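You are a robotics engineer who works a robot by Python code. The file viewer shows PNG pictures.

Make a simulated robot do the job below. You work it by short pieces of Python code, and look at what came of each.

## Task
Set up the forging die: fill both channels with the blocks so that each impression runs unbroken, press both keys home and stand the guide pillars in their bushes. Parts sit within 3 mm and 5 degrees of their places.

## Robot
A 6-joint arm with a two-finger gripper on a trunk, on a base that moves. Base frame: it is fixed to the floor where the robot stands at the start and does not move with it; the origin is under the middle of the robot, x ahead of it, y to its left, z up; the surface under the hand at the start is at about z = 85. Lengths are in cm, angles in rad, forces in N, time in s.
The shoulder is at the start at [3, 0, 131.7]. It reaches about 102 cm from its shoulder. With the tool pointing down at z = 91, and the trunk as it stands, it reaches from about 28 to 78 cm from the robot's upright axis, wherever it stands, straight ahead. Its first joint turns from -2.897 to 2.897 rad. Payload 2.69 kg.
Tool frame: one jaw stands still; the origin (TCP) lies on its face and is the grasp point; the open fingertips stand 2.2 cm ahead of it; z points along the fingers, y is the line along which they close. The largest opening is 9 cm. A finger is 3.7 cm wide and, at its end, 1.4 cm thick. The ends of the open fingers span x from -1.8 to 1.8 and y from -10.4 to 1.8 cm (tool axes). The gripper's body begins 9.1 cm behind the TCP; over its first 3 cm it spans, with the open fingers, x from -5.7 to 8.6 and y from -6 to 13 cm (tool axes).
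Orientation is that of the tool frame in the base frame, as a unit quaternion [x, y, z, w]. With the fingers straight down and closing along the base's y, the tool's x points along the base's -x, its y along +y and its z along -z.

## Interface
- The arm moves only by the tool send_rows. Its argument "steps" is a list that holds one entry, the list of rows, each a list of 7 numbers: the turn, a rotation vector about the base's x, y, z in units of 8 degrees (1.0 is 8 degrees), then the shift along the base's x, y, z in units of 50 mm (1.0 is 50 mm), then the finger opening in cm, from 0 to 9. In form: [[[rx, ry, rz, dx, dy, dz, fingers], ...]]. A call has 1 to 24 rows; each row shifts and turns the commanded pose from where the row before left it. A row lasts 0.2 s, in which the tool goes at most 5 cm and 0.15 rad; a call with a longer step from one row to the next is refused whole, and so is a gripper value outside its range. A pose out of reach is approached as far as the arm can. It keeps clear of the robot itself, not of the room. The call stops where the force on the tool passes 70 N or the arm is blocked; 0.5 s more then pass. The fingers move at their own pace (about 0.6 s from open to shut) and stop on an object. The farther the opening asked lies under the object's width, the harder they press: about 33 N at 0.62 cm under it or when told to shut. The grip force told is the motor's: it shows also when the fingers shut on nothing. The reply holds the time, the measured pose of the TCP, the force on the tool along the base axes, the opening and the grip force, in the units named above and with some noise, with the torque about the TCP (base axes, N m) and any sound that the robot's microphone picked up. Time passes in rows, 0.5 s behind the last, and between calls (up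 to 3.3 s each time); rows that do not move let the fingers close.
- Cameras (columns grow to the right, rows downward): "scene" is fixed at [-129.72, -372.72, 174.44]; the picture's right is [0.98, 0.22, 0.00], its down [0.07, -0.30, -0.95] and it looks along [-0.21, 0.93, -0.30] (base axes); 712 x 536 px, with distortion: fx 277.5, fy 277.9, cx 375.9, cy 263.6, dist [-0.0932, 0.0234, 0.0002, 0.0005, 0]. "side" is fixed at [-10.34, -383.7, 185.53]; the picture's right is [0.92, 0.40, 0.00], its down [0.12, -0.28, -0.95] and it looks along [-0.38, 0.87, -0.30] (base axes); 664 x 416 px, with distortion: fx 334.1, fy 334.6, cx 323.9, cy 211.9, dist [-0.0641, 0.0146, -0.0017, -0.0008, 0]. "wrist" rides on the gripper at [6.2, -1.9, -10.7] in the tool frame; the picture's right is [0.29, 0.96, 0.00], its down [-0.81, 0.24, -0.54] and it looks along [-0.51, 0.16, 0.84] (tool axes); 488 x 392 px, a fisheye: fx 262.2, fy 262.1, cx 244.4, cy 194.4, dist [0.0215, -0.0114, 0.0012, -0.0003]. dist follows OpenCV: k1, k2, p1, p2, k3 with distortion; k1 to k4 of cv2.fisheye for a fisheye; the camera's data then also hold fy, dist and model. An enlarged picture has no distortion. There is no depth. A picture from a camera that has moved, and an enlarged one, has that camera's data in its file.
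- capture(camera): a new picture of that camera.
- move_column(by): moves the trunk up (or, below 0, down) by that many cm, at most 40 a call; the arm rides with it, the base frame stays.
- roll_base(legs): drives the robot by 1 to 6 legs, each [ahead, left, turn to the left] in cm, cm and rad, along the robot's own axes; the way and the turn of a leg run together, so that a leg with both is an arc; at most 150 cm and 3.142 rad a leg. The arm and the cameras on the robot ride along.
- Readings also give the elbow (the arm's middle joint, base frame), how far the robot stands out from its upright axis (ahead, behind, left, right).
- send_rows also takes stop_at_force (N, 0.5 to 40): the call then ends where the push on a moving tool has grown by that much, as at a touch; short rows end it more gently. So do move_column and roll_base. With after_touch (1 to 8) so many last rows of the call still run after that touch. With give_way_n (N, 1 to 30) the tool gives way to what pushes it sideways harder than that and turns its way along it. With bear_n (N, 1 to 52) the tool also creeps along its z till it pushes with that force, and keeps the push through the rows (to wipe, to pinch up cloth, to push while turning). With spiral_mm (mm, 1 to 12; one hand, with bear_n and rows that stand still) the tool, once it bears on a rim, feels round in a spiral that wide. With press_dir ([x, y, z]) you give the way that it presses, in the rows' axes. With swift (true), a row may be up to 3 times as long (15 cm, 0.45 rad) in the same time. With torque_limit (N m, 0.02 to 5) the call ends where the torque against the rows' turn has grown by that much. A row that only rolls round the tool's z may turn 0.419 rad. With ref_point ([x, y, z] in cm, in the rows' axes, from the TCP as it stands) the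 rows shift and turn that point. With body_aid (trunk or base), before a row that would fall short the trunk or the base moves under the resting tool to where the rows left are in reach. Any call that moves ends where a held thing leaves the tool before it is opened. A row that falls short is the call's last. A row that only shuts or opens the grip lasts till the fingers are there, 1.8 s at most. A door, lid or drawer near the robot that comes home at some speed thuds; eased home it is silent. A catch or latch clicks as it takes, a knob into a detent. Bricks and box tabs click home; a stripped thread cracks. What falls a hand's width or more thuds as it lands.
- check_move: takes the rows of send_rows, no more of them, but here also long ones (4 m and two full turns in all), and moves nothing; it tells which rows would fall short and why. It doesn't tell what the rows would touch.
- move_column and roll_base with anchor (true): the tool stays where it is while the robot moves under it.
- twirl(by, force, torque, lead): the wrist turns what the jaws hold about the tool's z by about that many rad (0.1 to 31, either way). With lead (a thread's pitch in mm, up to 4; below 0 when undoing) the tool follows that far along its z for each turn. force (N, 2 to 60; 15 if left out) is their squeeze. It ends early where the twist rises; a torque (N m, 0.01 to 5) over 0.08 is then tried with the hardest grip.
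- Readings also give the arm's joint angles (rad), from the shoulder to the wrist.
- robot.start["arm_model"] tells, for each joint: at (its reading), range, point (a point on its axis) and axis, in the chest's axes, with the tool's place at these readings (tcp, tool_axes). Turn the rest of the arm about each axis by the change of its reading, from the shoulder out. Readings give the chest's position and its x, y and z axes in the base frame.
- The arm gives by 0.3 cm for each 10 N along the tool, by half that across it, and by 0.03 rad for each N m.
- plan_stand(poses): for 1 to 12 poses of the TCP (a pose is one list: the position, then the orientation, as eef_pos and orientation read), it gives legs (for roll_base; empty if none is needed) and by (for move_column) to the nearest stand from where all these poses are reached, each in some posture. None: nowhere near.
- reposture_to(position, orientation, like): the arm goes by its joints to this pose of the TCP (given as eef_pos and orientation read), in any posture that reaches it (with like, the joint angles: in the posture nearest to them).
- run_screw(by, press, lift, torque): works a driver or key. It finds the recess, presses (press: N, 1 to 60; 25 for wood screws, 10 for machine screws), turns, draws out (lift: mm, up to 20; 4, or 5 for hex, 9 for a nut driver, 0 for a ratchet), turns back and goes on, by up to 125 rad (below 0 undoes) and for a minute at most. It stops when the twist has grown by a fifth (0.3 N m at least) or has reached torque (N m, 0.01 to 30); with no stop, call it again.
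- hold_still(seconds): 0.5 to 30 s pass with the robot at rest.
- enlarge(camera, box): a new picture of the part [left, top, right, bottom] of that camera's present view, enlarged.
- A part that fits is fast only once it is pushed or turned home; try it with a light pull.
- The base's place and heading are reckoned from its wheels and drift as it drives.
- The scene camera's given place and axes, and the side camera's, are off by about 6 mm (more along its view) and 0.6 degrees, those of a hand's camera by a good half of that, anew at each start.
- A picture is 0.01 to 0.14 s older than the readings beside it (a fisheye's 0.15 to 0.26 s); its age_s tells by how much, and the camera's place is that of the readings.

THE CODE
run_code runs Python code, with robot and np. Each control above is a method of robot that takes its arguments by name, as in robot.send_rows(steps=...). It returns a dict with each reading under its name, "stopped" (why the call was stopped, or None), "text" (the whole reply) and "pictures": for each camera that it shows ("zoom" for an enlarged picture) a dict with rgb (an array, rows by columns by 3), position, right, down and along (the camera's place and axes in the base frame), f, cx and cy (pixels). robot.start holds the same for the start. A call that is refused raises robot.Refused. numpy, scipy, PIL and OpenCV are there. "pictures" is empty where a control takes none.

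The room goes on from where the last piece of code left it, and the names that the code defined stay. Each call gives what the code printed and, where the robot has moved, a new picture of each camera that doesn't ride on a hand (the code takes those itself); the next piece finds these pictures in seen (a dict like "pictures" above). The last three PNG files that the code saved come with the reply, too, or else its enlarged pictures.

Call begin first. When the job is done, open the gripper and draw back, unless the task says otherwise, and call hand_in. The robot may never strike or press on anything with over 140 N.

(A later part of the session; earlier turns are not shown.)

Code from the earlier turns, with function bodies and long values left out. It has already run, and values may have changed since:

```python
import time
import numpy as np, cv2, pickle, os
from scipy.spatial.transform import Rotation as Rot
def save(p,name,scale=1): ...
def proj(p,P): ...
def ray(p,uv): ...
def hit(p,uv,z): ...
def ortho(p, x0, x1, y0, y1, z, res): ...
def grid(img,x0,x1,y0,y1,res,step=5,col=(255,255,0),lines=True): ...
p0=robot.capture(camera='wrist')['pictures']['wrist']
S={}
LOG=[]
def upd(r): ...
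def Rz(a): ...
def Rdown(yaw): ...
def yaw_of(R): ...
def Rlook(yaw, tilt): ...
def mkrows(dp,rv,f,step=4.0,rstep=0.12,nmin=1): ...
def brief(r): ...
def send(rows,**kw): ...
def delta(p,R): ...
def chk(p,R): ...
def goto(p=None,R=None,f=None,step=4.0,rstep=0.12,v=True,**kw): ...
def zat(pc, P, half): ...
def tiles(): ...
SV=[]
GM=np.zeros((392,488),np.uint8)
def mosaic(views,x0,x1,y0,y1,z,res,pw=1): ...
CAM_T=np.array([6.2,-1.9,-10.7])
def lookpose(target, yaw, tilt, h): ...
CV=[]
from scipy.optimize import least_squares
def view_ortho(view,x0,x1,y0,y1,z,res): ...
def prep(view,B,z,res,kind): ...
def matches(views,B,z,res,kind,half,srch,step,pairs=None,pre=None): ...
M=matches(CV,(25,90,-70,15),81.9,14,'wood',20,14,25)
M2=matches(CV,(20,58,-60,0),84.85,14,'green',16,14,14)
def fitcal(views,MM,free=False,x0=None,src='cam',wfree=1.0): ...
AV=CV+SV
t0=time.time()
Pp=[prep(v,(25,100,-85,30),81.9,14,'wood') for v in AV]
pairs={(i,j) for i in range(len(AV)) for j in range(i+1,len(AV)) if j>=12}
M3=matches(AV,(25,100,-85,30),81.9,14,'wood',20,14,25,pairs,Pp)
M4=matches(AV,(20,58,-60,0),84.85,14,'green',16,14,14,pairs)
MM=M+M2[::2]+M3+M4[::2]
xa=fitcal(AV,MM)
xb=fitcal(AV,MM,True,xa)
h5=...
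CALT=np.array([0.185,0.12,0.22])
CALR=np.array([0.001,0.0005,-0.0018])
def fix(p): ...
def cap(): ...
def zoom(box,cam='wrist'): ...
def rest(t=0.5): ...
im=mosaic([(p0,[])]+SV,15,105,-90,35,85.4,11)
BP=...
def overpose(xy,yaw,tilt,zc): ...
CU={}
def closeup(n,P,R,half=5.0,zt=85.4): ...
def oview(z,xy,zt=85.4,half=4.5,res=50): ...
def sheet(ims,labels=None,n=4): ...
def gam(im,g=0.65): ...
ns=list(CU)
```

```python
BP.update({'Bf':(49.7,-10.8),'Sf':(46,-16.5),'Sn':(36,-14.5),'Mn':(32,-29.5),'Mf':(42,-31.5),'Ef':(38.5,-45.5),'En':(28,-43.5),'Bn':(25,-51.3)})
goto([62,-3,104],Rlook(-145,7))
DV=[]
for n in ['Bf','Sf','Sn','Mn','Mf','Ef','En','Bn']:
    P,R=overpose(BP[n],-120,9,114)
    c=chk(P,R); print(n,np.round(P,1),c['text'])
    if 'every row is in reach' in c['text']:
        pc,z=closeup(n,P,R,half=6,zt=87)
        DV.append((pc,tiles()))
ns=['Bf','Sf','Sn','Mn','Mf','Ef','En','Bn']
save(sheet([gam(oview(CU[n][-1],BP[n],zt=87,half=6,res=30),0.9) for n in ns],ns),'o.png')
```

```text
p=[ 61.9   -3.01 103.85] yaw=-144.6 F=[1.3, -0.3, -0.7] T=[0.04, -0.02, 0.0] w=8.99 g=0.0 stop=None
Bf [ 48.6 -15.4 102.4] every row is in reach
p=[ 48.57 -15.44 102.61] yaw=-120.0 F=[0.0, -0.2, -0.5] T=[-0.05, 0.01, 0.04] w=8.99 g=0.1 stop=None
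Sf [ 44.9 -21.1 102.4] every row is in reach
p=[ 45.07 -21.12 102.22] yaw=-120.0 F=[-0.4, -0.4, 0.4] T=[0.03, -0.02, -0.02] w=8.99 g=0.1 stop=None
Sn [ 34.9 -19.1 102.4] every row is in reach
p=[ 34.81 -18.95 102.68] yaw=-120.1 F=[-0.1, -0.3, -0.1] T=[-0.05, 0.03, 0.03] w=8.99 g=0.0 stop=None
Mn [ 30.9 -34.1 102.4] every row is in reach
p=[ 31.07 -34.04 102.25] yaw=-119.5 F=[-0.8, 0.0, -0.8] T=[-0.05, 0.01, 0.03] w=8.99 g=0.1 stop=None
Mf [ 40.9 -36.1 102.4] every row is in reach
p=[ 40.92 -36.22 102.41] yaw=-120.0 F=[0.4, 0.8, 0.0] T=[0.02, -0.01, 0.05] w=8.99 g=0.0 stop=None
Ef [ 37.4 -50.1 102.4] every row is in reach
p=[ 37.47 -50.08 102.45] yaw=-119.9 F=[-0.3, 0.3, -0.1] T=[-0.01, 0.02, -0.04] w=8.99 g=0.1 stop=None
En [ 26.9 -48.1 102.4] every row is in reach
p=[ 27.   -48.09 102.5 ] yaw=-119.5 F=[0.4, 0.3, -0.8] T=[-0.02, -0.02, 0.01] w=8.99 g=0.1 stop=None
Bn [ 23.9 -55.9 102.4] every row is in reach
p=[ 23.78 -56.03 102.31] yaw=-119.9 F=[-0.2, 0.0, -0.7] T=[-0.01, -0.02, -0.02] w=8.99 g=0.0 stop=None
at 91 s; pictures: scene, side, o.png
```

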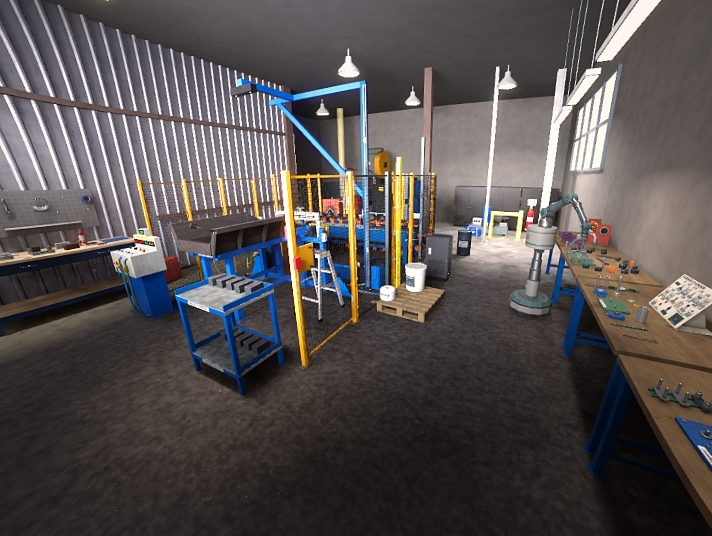

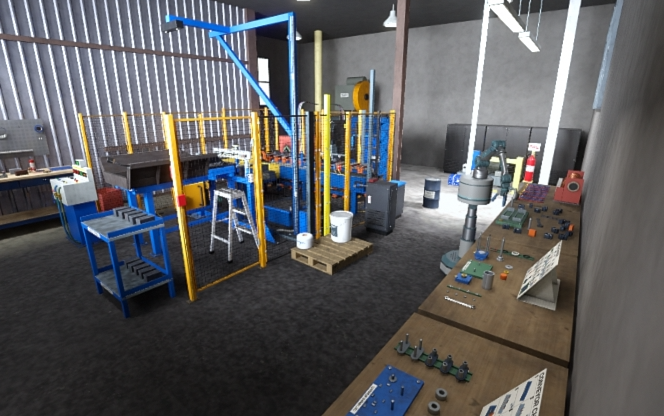

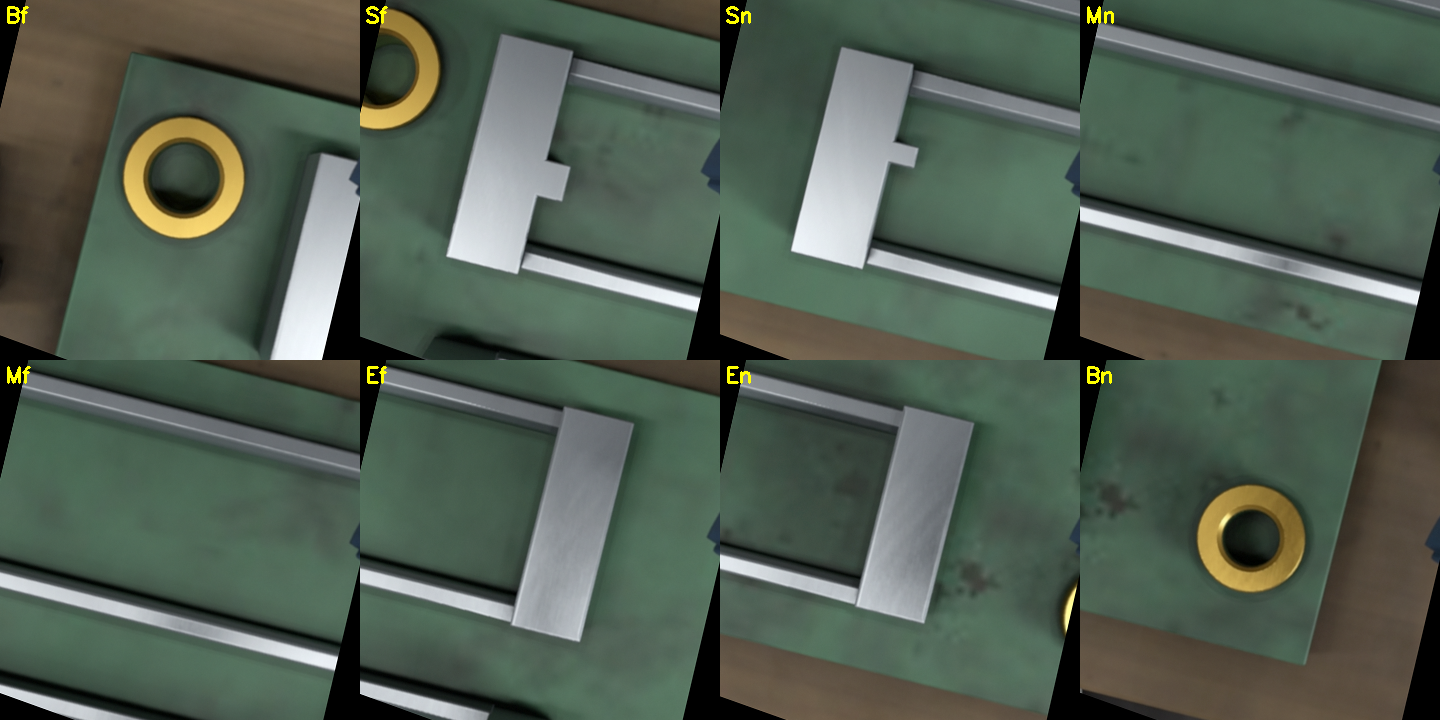

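```python
h6=r'''
def orthoF(p,c,ang,hx,hy,z,res):
    # top view about c, with picture up = direction ang (deg) ; half sizes hx (up), hy (left)
    H=int(round(2*hx*res)); W=int(round(2*hy*res))
    a=hx-(np.arange(H)+.5)/res; b=hy-(np.arange(W)+.5)/res
    A,B=np.meshgrid(a,b,indexing='ij'); ca,sa=np.cos(np.radians(ang)),np.sin(np.radians(ang))
    P=np.stack([c[0]+A*ca-B*sa,c[1]+A*sa+B*ca,np.full_like(A,z)],-1)
    uv=proj(p,P).astype(np.float32)
    return cv2.remap(np.asarray(p['rgb']).astype(np.uint8),uv[...,0],uv[...,1],cv2.INTER_CUBIC,borderMode=cv2.BORDER_CONSTANT)
def fishuv(p,P):
    q=dict(position=p['position'],right=p['right'],down=p['down'],along=p['along'],f=262.2,fy=262.1,cx=244.4,cy=194.4,model='fisheye',dist=np.array([0.0215,-0.0114,0.0012,-0.0003]))
    return proj(q,P)
def ingrip(p,P,mask=None):
    mask=GM if mask is None else mask
    uv=fishuv(p,P); u=np.round(uv[...,0]).astype(int); v=np.round(uv[...,1]).astype(int)
    ok=(u>=0)&(u<488)&(v>=0)&(v<392); out=np.zeros(u.shape,bool); out[ok]=mask[v[ok],u[ok]]>0
    return out
def fimg(p,s=0.8):
    if 'fl' not in p: p['fl']=cv2.GaussianBlur(np.sqrt(np.asarray(p['rgb']).astype(np.float32)+4),(0,0),s)
    return p['fl']
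def edgefit(model,x0,pics,ranges=(0.4,0.25,0.15,0.1),free=None,mask=None,thr=0.12,show=None,prior=None,v=True):
    # model(x)-> points (N,3), tangents (N,3); finds image edges across them, fits x
    x=np.array(x0,float); free=list(range(len(x))) if free is None else list(free)
    for rg in ranges:
        P,T=model(x); obs=[]
        for k,p in enumerate(pics):
            uv=proj(p,P); t=proj(p,P+0.05*T)-uv; t/=np.maximum(np.linalg.norm(t,axis=1,keepdims=True),1e-9); n=np.stack([-t[:,1],t[:,0]],1)
            d=(P-p['position'])@p['along']; sc=p['f']/np.maximum(d,1e-3)
            h,w=p['rgb'].shape[:2]; R=max(3,int(np.ceil(rg*np.median(sc))))
            ok=(uv[:,0]>R+2)&(uv[:,0]<w-R-3)&(uv[:,1]>R+2)&(uv[:,1]<h-R-3)&(d>0)
            if mask is not False: ok&=~ingrip(p,P,mask)
            I=np.where(ok)[0]
            if len(I)<3: continue
            s=np.arange(-R-1,R+1.01,0.5); prof=0
            for o in (-2,0,2):
                q=(uv[I,None]+s[None,:,None]*n[I,None]+o*t[I,None]).astype(np.float32)
                prof=prof+cv2.remap(fimg(p),q[...,0],q[...,1],cv2.INTER_LINEAR)/3
            g=np.linalg.norm(prof[:,2:]-prof[:,:-2],axis=2); ss=s[1:-1]
            gw=g*np.exp(-0.5*(ss/(R*1.0))**2)
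            j=np.clip(gw.argmax(1),1,len(ss)-2); ar=np.arange(len(I))
            a,b,c=g[ar,j-1],g[ar,j],g[ar,j+1]; den=a-2*b+c
            off=ss[j]+0.5*np.clip(np.where(den<-1e-9,0.5*(a-c)/np.minimum(den,-1e-9),0),-1,1)
            good=(b>thr)&(b>=a)&(b>=c)
            I=I[good]; obs.append((k,I,uv[I]+off[good,None]*n[I],n[I],sc[I]))
        def res(y):
            xx=x.copy(); xx[free]=y; P,_=model(xx)
            r=[((proj(pics[k],P[I])-q)*n).sum(1)/sc for k,I,q,n,sc in obs]
            if prior is not None: r.append(np.atleast_1d(prior(xx)))
            return np.concatenate(r)
        s=least_squares(res,x[free],loss='cauchy',f_scale=max(rg/5,0.015)); x[free]=s.x
    r=res(s.x)
    if v: print('fit n=%d med=%.3f'%(len(r),np.median(np.abs(r))),np.round(x,3).tolist())
    edgefit.obs=obs; edgefit.med=np.median(np.abs(r)); edgefit.n=len(r)
    return x
def segs(L,d=0.25,m=0.12,ns=None):
    P=[];T=[]
    for i,(a,b) in enumerate(L):
        a=np.array(a,float);b=np.array(b,float); l=np.linalg.norm(b-a); n=ns[i] if ns is not None else max(2,int(l/d))
        e=min(m/max(l,1e-6),0.35); s=np.linspace(e,1-e,n)
        P.append(a+s[:,None]*(b-a)); T.append(np.tile((b-a)/max(l,1e-9),(n,1)))
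    return np.vstack(P),np.vstack(T)
def place(PT,c,ang):
    R=Rz(ang); return PT[0]@R.T+np.array([c[0],c[1],0]),PT[1]@R.T
def overlay(p,P,col=(255,0,0),scale=2,g=0.8):
    im=cv2.resize(gam(np.asarray(p['rgb']),g),None,fx=scale,fy=scale,interpolation=cv2.INTER_CUBIC)
    for u,v in proj(p,P):
        if abs(u)<5e3 and abs(v)<5e3: cv2.circle(im,(int(round(((u+.5)*scale-.5)*16)),int(round(((v+.5)*scale-.5)*16))),16,col,-1,cv2.LINE_AA,4)
    return im
def circ(c,r,n=40):
    a=np.arange(n)*2*np.pi/n
    return np.stack([c[0]+r*np.cos(a),c[1]+r*np.sin(a),np.full(n,c[2])],1),np.stack([-np.sin(a),np.cos(a),0*a],1)
'''
exec(h6)
allp=[t for pc,T in AV+DV for t in T]+[z for n in CU for z in CU[n]]
def px2w(n,u,v,col,row,zt,half=6,res=30,ztrue=None):
    P=np.array([BP[n][0]+half-(v-360*row+.5)/res,BP[n][1]+half-(u-360*col+.5)/res,zt])
    if ztrue is not None:
        c=CU[n][-1]['position']; P=c+(P-c)*(c[2]-ztrue)/(c[2]-zt)
    return P
# bush tops
for n,(u,v,col,row),r0 in [('Bf',(184,177,0,0),2.0),('Bn',(1251,538,3,1),1.8)]:
    P=px2w(n,u,v,col,row,87)
    for z0 in (85.4,85.9):
        x=edgefit(lambda x:circ(x[:3],x[3]),[P[0],P[1],z0,r0*1.05],allp,ranges=(0.5,0.3,0.2,0.15))
# stops
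def rectm(x):
    cx,cy,ang,hw,hl,z=x
    c=[(hw,hl,z),(hw,-hl,z),(-hw,-hl,z),(-hw,hl,z)]
    return place(segs([(c[i],c[(i+1)%4]) for i in range(4)],ns=[8,24,8,24]),(cx,cy),ang)
ST={}
for n,cs,col,row in [('Sf',[(502,34),(573,51),(519,274),(447,257)],1,0),('Sn',[(842,47),(913,64),(864,268),(792,251)],2,0),('Ef',[(564,406),(634,423),(581,641),(511,624)],1,1),('En',[(905,406),(974,423),(925,623),(856,606)],2,1)]:
  for z0 in (87.5,88.2,88.9):
    Q=np.array([px2w(n,u,v,col,row,87,ztrue=z0) for u,v in cs]); c=Q.mean(0)
    ST[n]=edgefit(rectm,[c[0],c[1],-13.5,np.linalg.norm(Q[0]-Q[3])/2,np.linalg.norm(Q[0]-Q[1])/2,z0],allp,ranges=(0.4,0.3,0.2,0.15,0.15))
```

```text
fit n=541 med=0.026 [49.758, -10.915, 85.573, 2.116]
fit n=523 med=0.026 [49.758, -10.915, 85.572, 2.116]
fit n=290 med=0.029 [25.236, -51.166, 85.542, 1.881]
fit n=283 med=0.029 [25.239, -51.161, 85.545, 1.882]
fit n=935 med=0.022 [46.742, -15.486, -14.056, 3.696, 1.209, 87.946]
fit n=904 med=0.021 [46.742, -15.488, -14.046, 3.695, 1.209, 87.955]
fit n=915 med=0.022 [46.744, -15.488, -14.05, 3.695, 1.208, 87.956]
fit n=761 med=0.032 [36.633, -12.97, -13.777, 3.398, 1.208, 87.973]
fit n=752 med=0.033 [36.635, -12.969, -13.803, 3.4, 1.21, 87.973]
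fit n=766 med=0.031 [36.63, -12.969, -13.812, 3.398, 1.209, 87.968]
fit n=823 med=0.034 [38.949, -46.52, -13.955, 3.672, 1.182, 87.571]
fit n=820 med=0.032 [38.944, -46.52, -13.952, 3.674, 1.181, 87.567]
fit n=766 med=0.030 [38.967, -46.522, -13.921, 3.654, 1.18, 87.577]
fit n=716 med=0.025 [28.904, -43.998, -13.984, 3.388, 1.184, 87.582]
fit n=716 med=0.024 [28.903, -43.998, -13.967, 3.388, 1.185, 87.582]
fit n=269 med=0.012 [28.808, -43.974, -13.92, 3.256, 1.139, 88.46]
at 91 s; pictures: none, as the robot has not moved
```

```python
TH=-14.04; RD=Rz(TH)
def D2W(u,v,z=0): return RD@np.array([u,v,z],float)
def W2D(P): 
    P=np.array(P,float); P=np.r_[P,0] if len(P)==2 else P
    return RD.T@P
def gridF(img,c,hx,hy,res,step=1,col=(255,255,0)):
    return grid(img,c[0]-hx,c[0]+hx,c[1]-hy,c[1]+hy,res,step,col)
ims=[]
for n,u,v,z in [('Sf',49.09,-5,87.95),('Sn',38.69,-5,87.95),('Ef',49.09,-34,87.55),('En',38.69,-34,87.55)]:
    im=orthoF(CU[n][-1],D2W(u,v),TH,4.2,3,z,70); ims.append(gridF(gam(im,.8),(u,v),4.2,3,70))
save(np.hstack(ims),'o.png')
# oblique looks at the rails
c=D2W(44,-33,86)
sc=[]
for k,p in enumerate(allp):
    uv=proj(p,c)
    if 100<uv[0]<388 and 100<uv[1]<388 and not ingrip(p,c[None])[0]: sc.append((k,np.round(W2D(p['position']),1),round(p['f']/np.linalg.norm(p['position']-c),1)))
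print(sc)
```

```text
[(17, array([ 57.5, -22. , 118.9]), np.float64(14.3)), (25, array([ 56.5, -12. , 116.8]), np.float64(13.6)), (30, array([ 36.2, -13.7, 116.9]), np.float64(14.4)), (38, array([ 49.3, -17.5, 116.9]), np.float64(18.5)), (55, array([ 46.8, -16.7, 126.8]), np.float64(12.2))]
at 91 s; pictures: o.png
```

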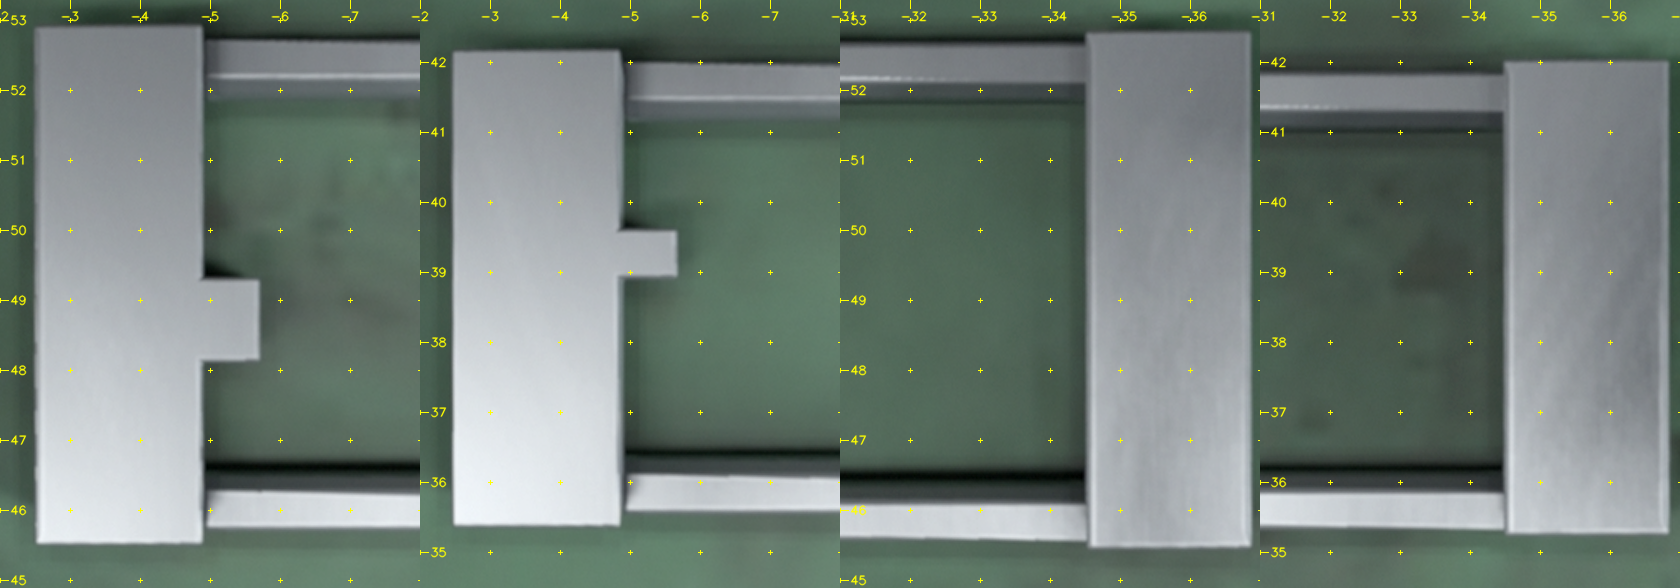

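```python
goto([40,-42,108],Rdown(-116))
sp=seen['scene']
ims=[];wi=[];GP={}
for f in (9,7,5.8,5.2,2.5,0):
    goto(f=f); rest(1.0)
    uv=proj(sp,S['p']+[0,0,6]); z=zoom([uv[0]-14,uv[1]-14,uv[0]+14,uv[1]+14],'scene'); ims.append(cv2.resize(z['rgb'],(400,400),interpolation=cv2.INTER_CUBIC))
    GP[f]=cap(); wi.append(GP[f]['rgb'])
goto(f=9)
save(sheet(ims,n=3),'z1.png'); save(sheet(wi,n=3),'w.png')
uv=proj(sp,[0,0,70]); z=zoom([uv[0]-50,uv[1]-55,uv[0]+70,uv[1]+55],'scene')
P=np.vstack([circ([0,0,h],r,60)[0] for h,r in [(90,19),(114,19),(10,27),(70,8)]])
save(overlay(z,P,scale=1.5),'z2.png')
```

```text
p=[ 40.11 -42.1  108.27] yaw=-116.2 F=[-0.6, 0.1, 0.9] T=[-0.04, 0.01, 0.0] w=8.99 g=0.1 stop=None
p=[ 39.94 -42.07 108.13] yaw=-116.2 F=[-0.1, 0.7, 0.1] T=[-0.01, -0.01, -0.01] w=8.99 g=0.1 stop=None
p=[ 39.95 -42.11 108.18] yaw=-115.7 F=[0.0, 0.5, 0.2] T=[-0.02, -0.01, -0.02] w=7.00 g=0.1 stop=None
p=[ 40.17 -42.02 108.19] yaw=-115.7 F=[-1.0, -0.8, 0.1] T=[-0.01, 0.0, 0.03] w=5.81 g=0.0 stop=None
p=[ 40.14 -42.03 108.21] yaw=-115.7 F=[-0.4, 0.1, -0.3] T=[0.02, 0.02, 0.0] w=5.18 g=0.3 stop=None
p=[ 39.95 -42.13 108.28] yaw=-115.7 F=[-0.2, -0.1, -0.2] T=[-0.02, 0.02, -0.02] w=2.46 g=0.2 stop=None
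p=[ 40.11 -42.03 108.31] yaw=-115.7 F=[-0.2, 1.4, -0.6] T=[-0.05, -0.04, -0.02] w=0.02 g=25.2 stop=None
p=[ 40.04 -42.09 108.22] yaw=-115.9 F=[-0.1, 0.4, -0.5] T=[-0.01, 0.0, -0.03] w=8.96 g=0.0 stop=None
at 106 s; pictures: scene, side, z1.png, w.png, z2.png
```

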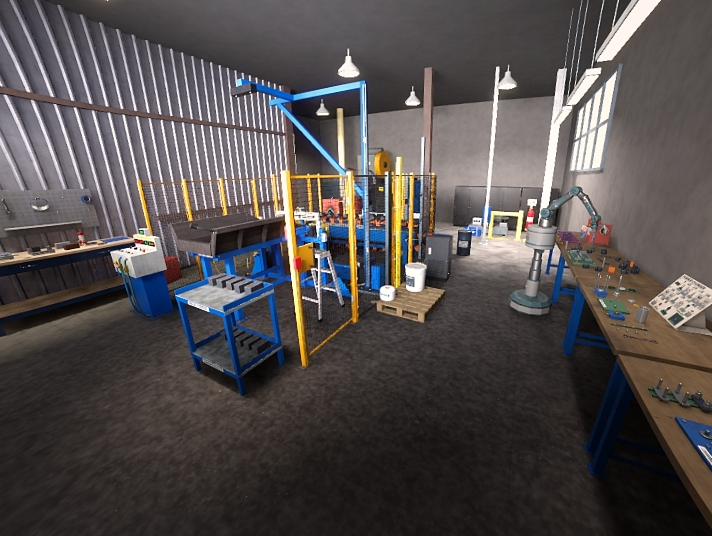

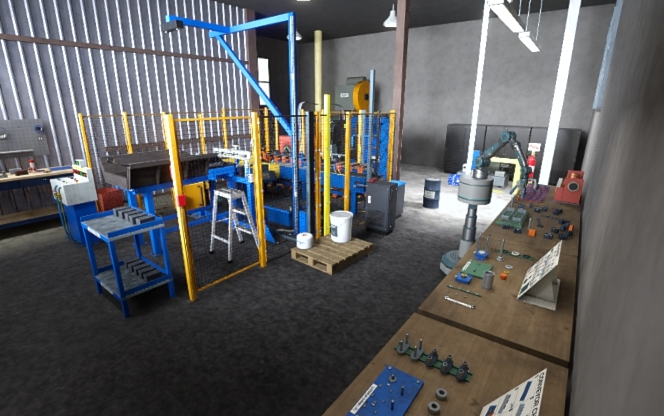

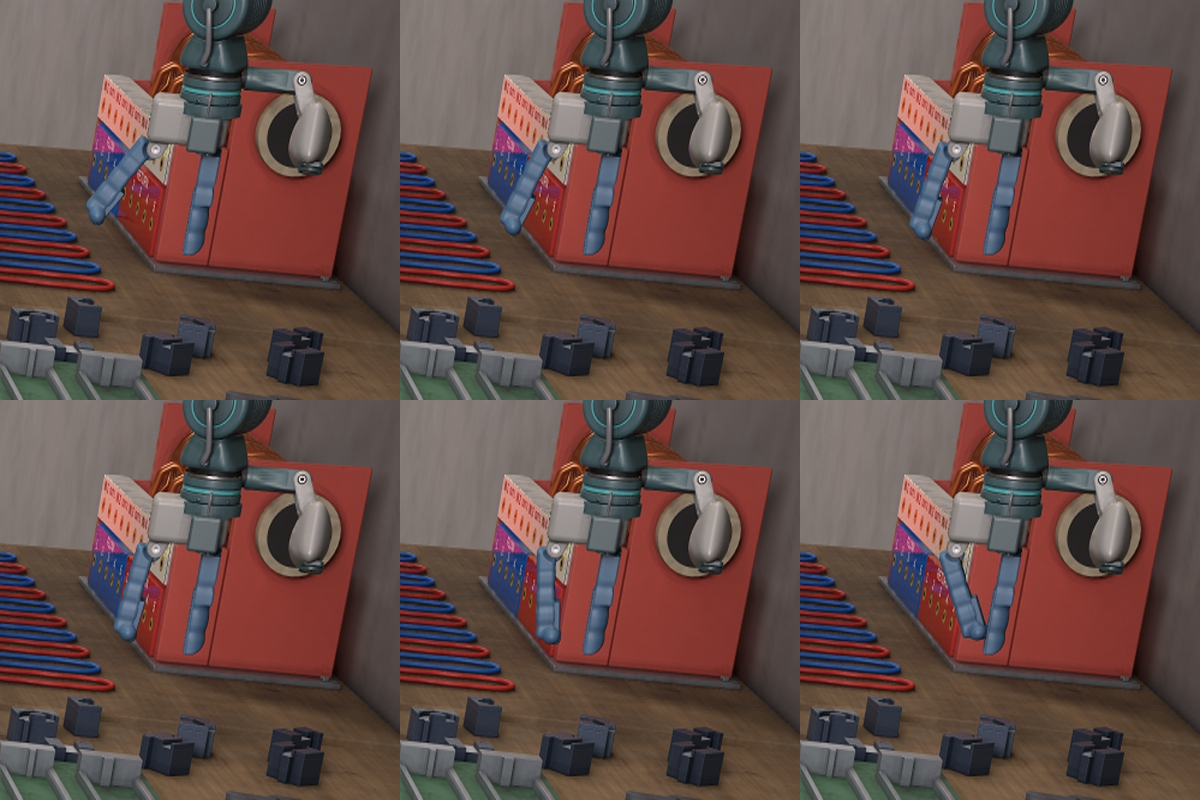

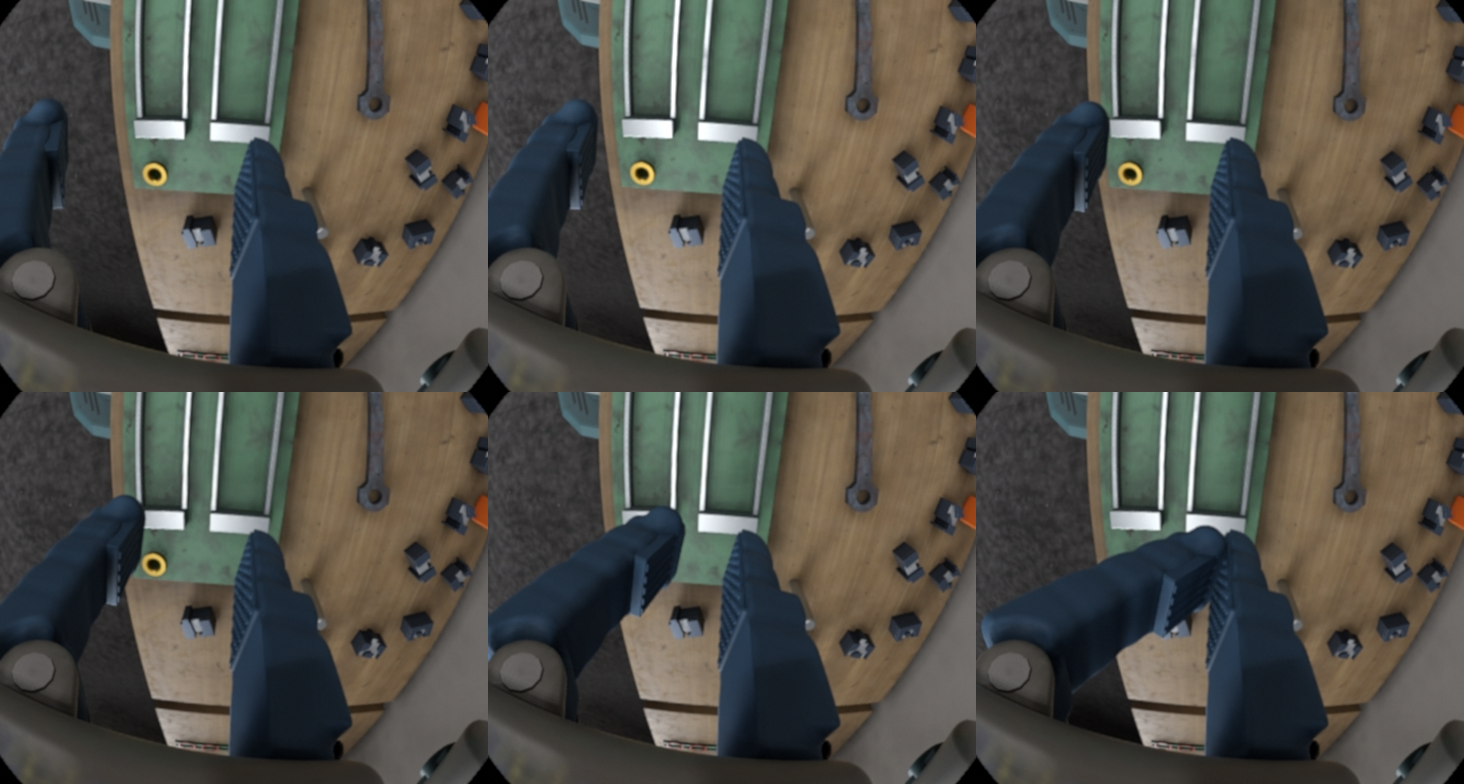

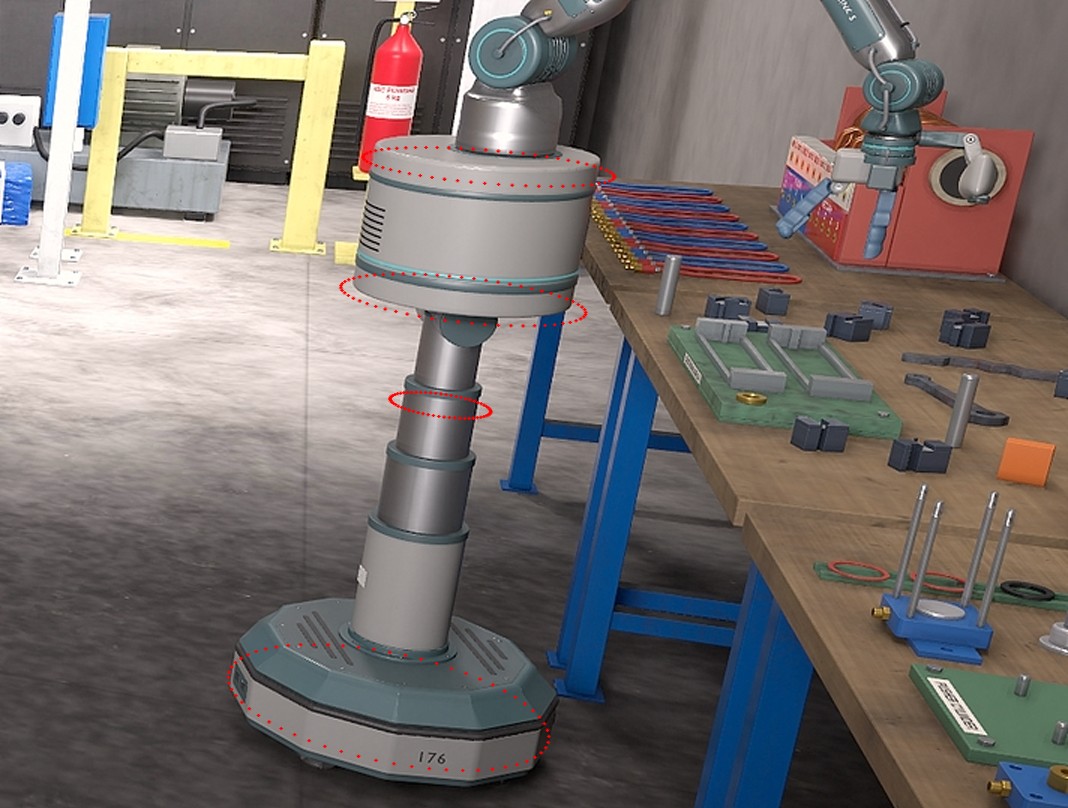

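```python
for uv in [(578,697),(558,660),(518,488)]:
    print(W2D(hit(z,np.array(uv)/1.5,0.5)))
for uv in [(738,497),(610,283),(750,512)]:
    print('top',W2D(hit(z,np.array(uv)/1.5,82)))
# bench outline in die axes
def mosaicD(views,u0,u1,v0,v1,z,res):
    vs=[]
    for pc,T in views:
        def tr(p):
            q=dict(p); 
            for k in ('position','right','down','along'): q[k]=RD.T@p[k]
            return q
        vs.append((tr(pc),[tr(t) for t in T]))
    return mosaic(vs,u0,u1,v0,v1,z,res)
im=mosaicD([(p0,[])]+SV+DV,20,105,-80,50,81.95,10)
save(grid(im,20,105,-80,50,10,10),'o.png')
goto([40,-42,108],Rdown(-116),f=5.8); rest(1)
uv=proj(sp,S['p']+[-2.5,1,3]); z1=zoom([uv[0]-8,uv[1]-8,uv[0]+8,uv[1]+8],'scene')
uv=proj(seen['side'],S['p']+[-2.5,1,3]); z2=zoom([uv[0]-9,uv[1]-9,uv[0]+9,uv[1]+9],'side')
z3=zoom([40,70,300,330])
save(np.hstack([cv2.resize(gam(q['rgb']),(500,500),interpolation=cv2.INTER_CUBIC) for q in (z1,z2,z3)]),'z1.png')
```

```text
[37.79902383 43.5760646   0.5       ]
[36.07535078 62.66482501  0.5       ]
[ 38.23049458 184.91367112   0.5       ]
top [ 30.86988563 -76.30672866  82.        ]
top [31.40926356 65.29652508 82.        ]
top [ 31.21459918 -82.83339773  82.        ]
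p=[ 40.14 -42.03 108.08] yaw=-115.9 F=[0.9, 0.0, -0.1] T=[0.02, -0.01, 0.0] w=5.77 g=0.0 stop=None
at 107 s; pictures: scene, side, o.png, z1.png
```

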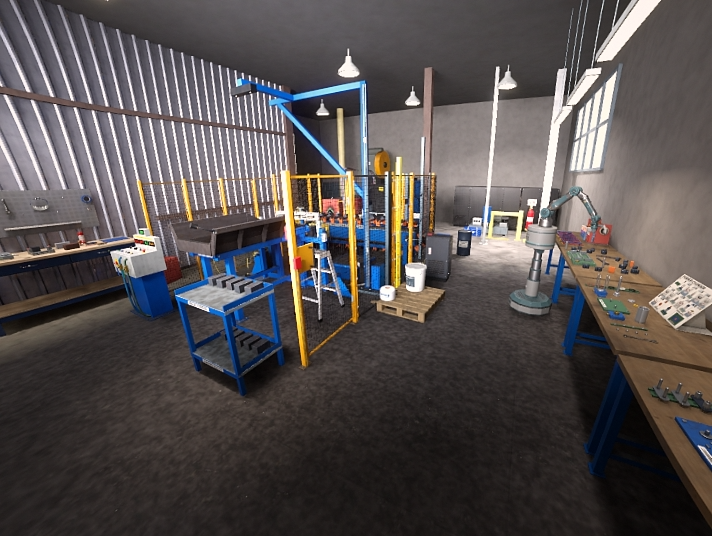

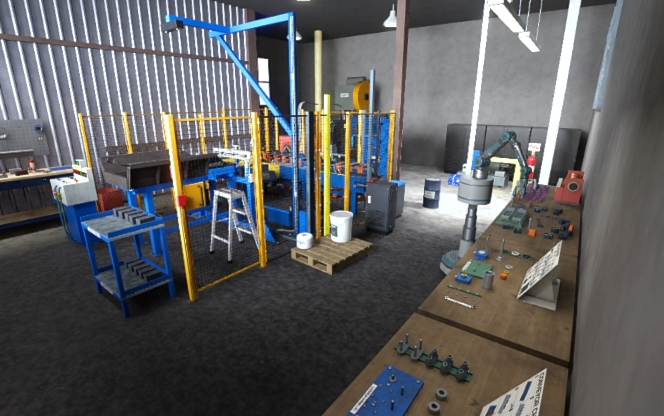

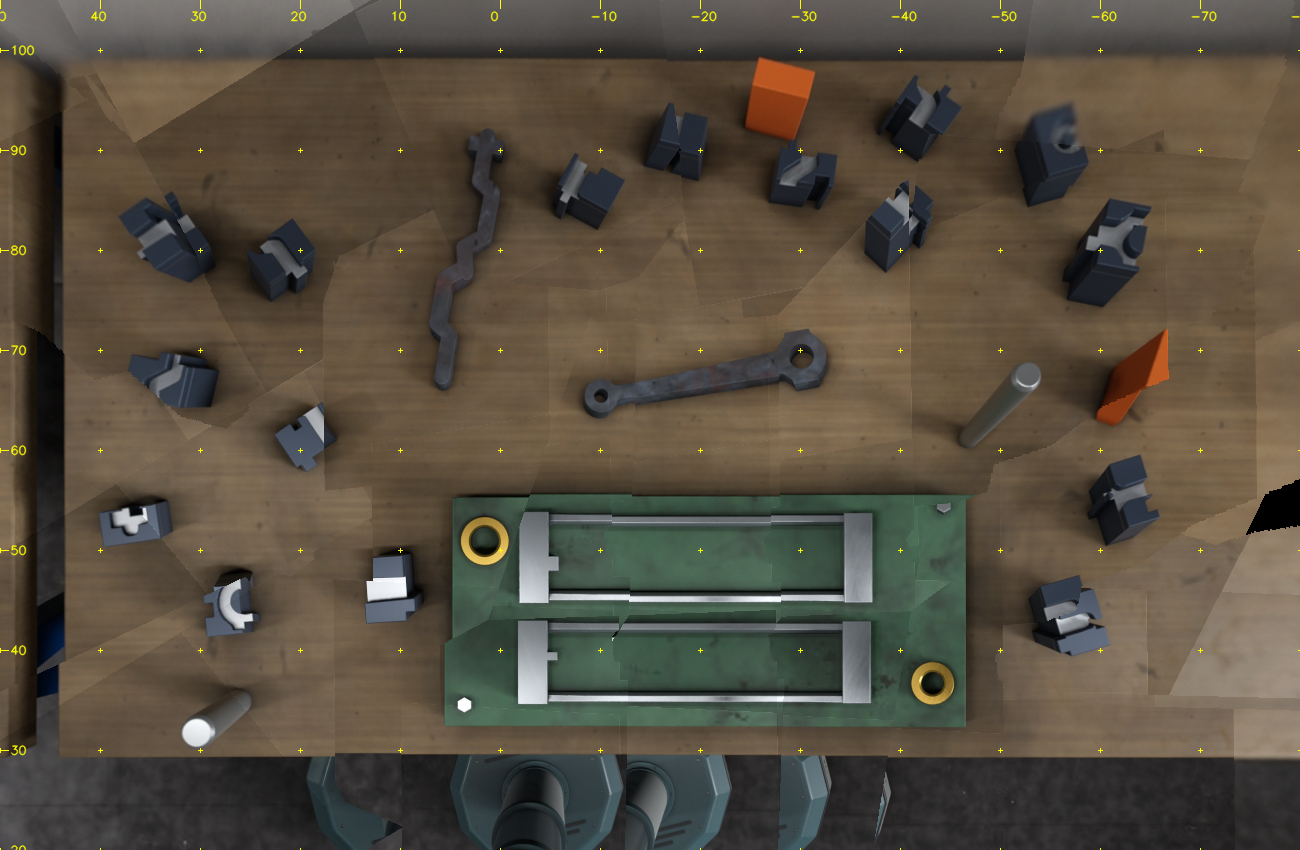

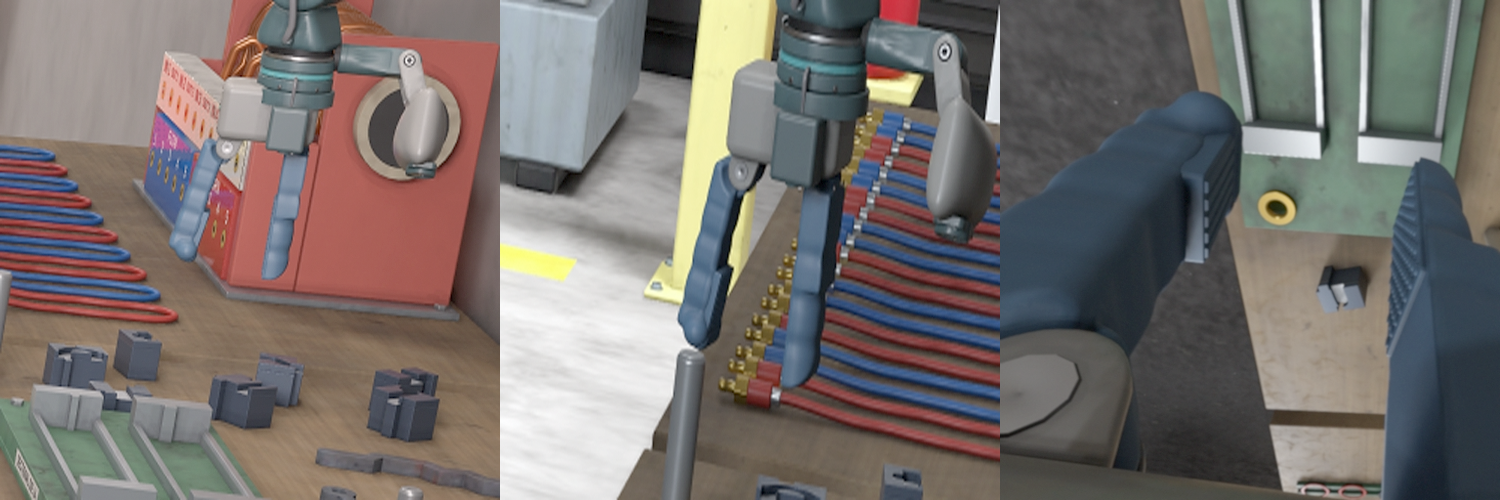

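```python
goto([52,-12,110],Rlook(-120,5),f=9)
def baseinfo():
    b=S['r']['robot x, y, heading']; return np.array(b)
def drive_to(u,v,**kw):
    b=baseinfo(); d=Rz(-np.degrees(b[2]))@(D2W(u,v)-np.array([b[0],b[1],0]))
    r=upd(robot.roll_base(legs=[[float(d[0]),float(d[1]),0.0]],**kw)); LOG.append(r['text'])
    print('base',baseinfo(),np.round(W2D(baseinfo()[:2]),1),brief(r)); return r
r=drive_to(8,-40); print(r['text'])
rest(1); pc=cap(); T=tiles(); V1=(pc,T)
im=mosaicD([V1],20,105,-80,10,81.95,10)
save(grid(im,20,105,-80,10,10,10),'o.png')
```

```text
p=[ 51.8  -11.85 109.89] yaw=-120.4 F=[0.2, 0.1, 0.6] T=[0.03, -0.02, -0.01] w=8.94 g=0.2 stop=None
base [-2.600e+00 -4.075e+01 -6.000e-03] [  7.4 -40.2   0. ] p=[ 49.39 -53.05 109.93] yaw=-120.8 F=[-1.0, -0.1, -0.3] T=[0.01, 0.0, 0.01] w=8.94 g=0.1 stop=None
time: 112.5
eef_pos: [49.39, -53.05, 109.93]
orientation: [0.869, 0.493, 0.029, -0.035]
ft_force: [-1.0, -0.1, -0.3]
wrist_torque: [0.01, 0.0, 0.01]
width: 8.94
grip_force: 0.1
joint angles: [0.281, 0.6, 0.0, 1.958, 0.161, 0.599, 1.688]
elbow: [25.52, -48.35, 163.03]
trunk travel left (down, up): [-38.5, 15.5]
robot x, y, heading: [-2.6, -40.75, -0.006]
stands out: [64.3, 27.0, 27.0, 27.0]
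chest position: [-1.98, -41.06, 131.64]
chest axes: [[1.0, -0.0062, -0.003], [0.0062, 1.0, 0.001], [0.003, -0.001, 1.0]]
at 114 s; pictures: scene, side, o.png
```

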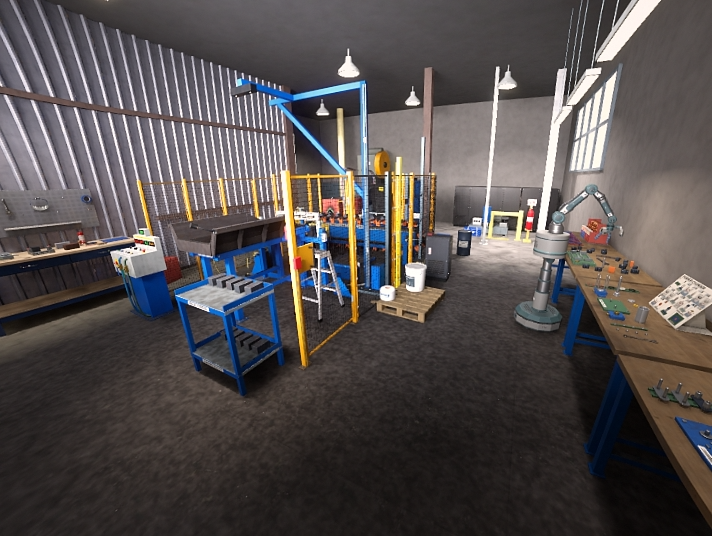

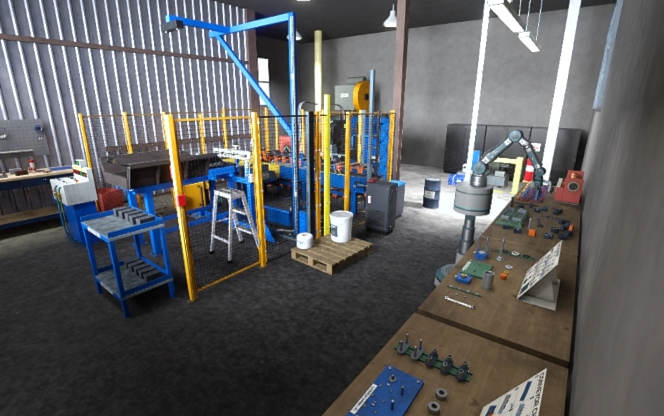

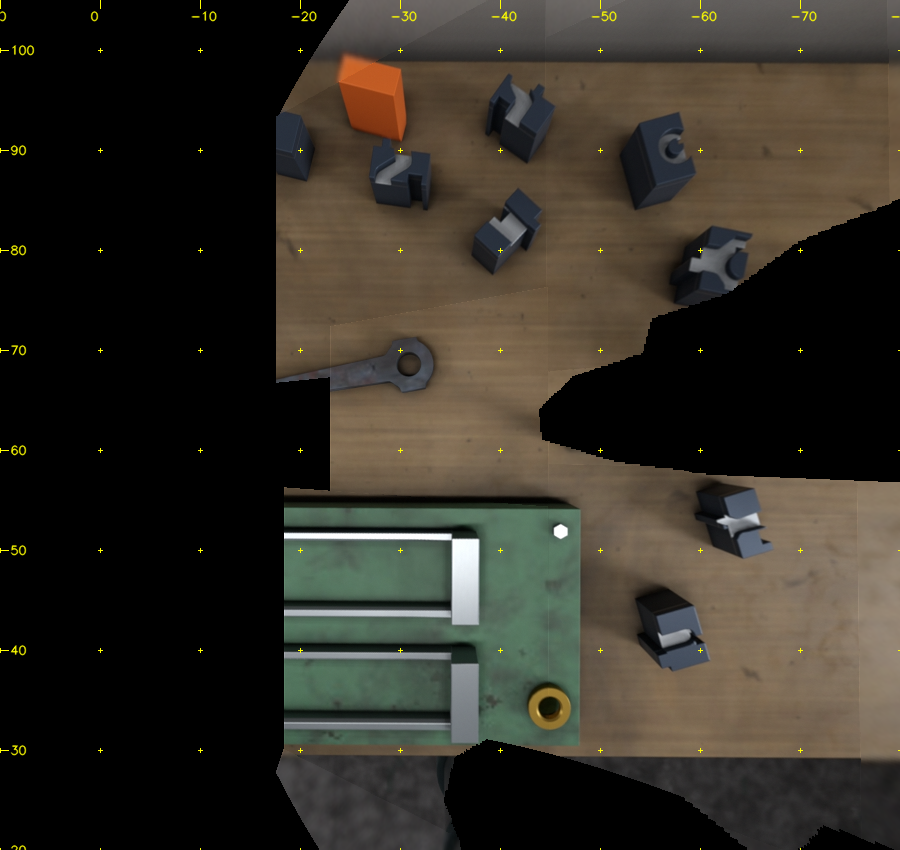

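```python
def toolview(p,x=0,res=30,y0=-12,y1=16,z0=-24,z1=5):
    Y=y0+(np.arange(int((y1-y0)*res))+.5)/res; Z=z0+(np.arange(int((z1-z0)*res))+.5)/res
    ZZ,YY=np.meshgrid(Z,Y,indexing='ij'); P=np.stack([np.full_like(YY,x),YY,ZZ],-1)@p['tR'].T+p['tp']
    uv=proj(p,P).astype(np.float32)
    im=cv2.remap(np.asarray(p['rgb']).astype(np.uint8),uv[...,0],uv[...,1],cv2.INTER_CUBIC); im=gam(im,0.7)
    for y in range(int(y0),int(y1)+1,2):
        u=int((y-y0)*res); cv2.putText(im,str(y),(u-6,12),cv2.FONT_HERSHEY_SIMPLEX,0.4,(255,255,0),1)
        for zz in range(int(z0),int(z1)+1,2): cv2.drawMarker(im,(u,int((zz-z0)*res)),(255,255,0),cv2.MARKER_CROSS,5,1)
    for zz in range(int(z0),int(z1)+1,2): cv2.putText(im,str(zz),(2,int((zz-z0)*res)+4),cv2.FONT_HERSHEY_SIMPLEX,0.4,(255,255,0),1)
    return im
save(np.hstack([toolview(z1,res=26),toolview(z2,res=26)]),'z1.png')
save(np.hstack([toolview(z3,x=xx,res=50,y0=-8,y1=2,z0=-6,z1=4) for xx in (0.5,1.0,1.5)]),'z2.png')
```

```text
at 114 s; pictures: z1.png, z2.png
```

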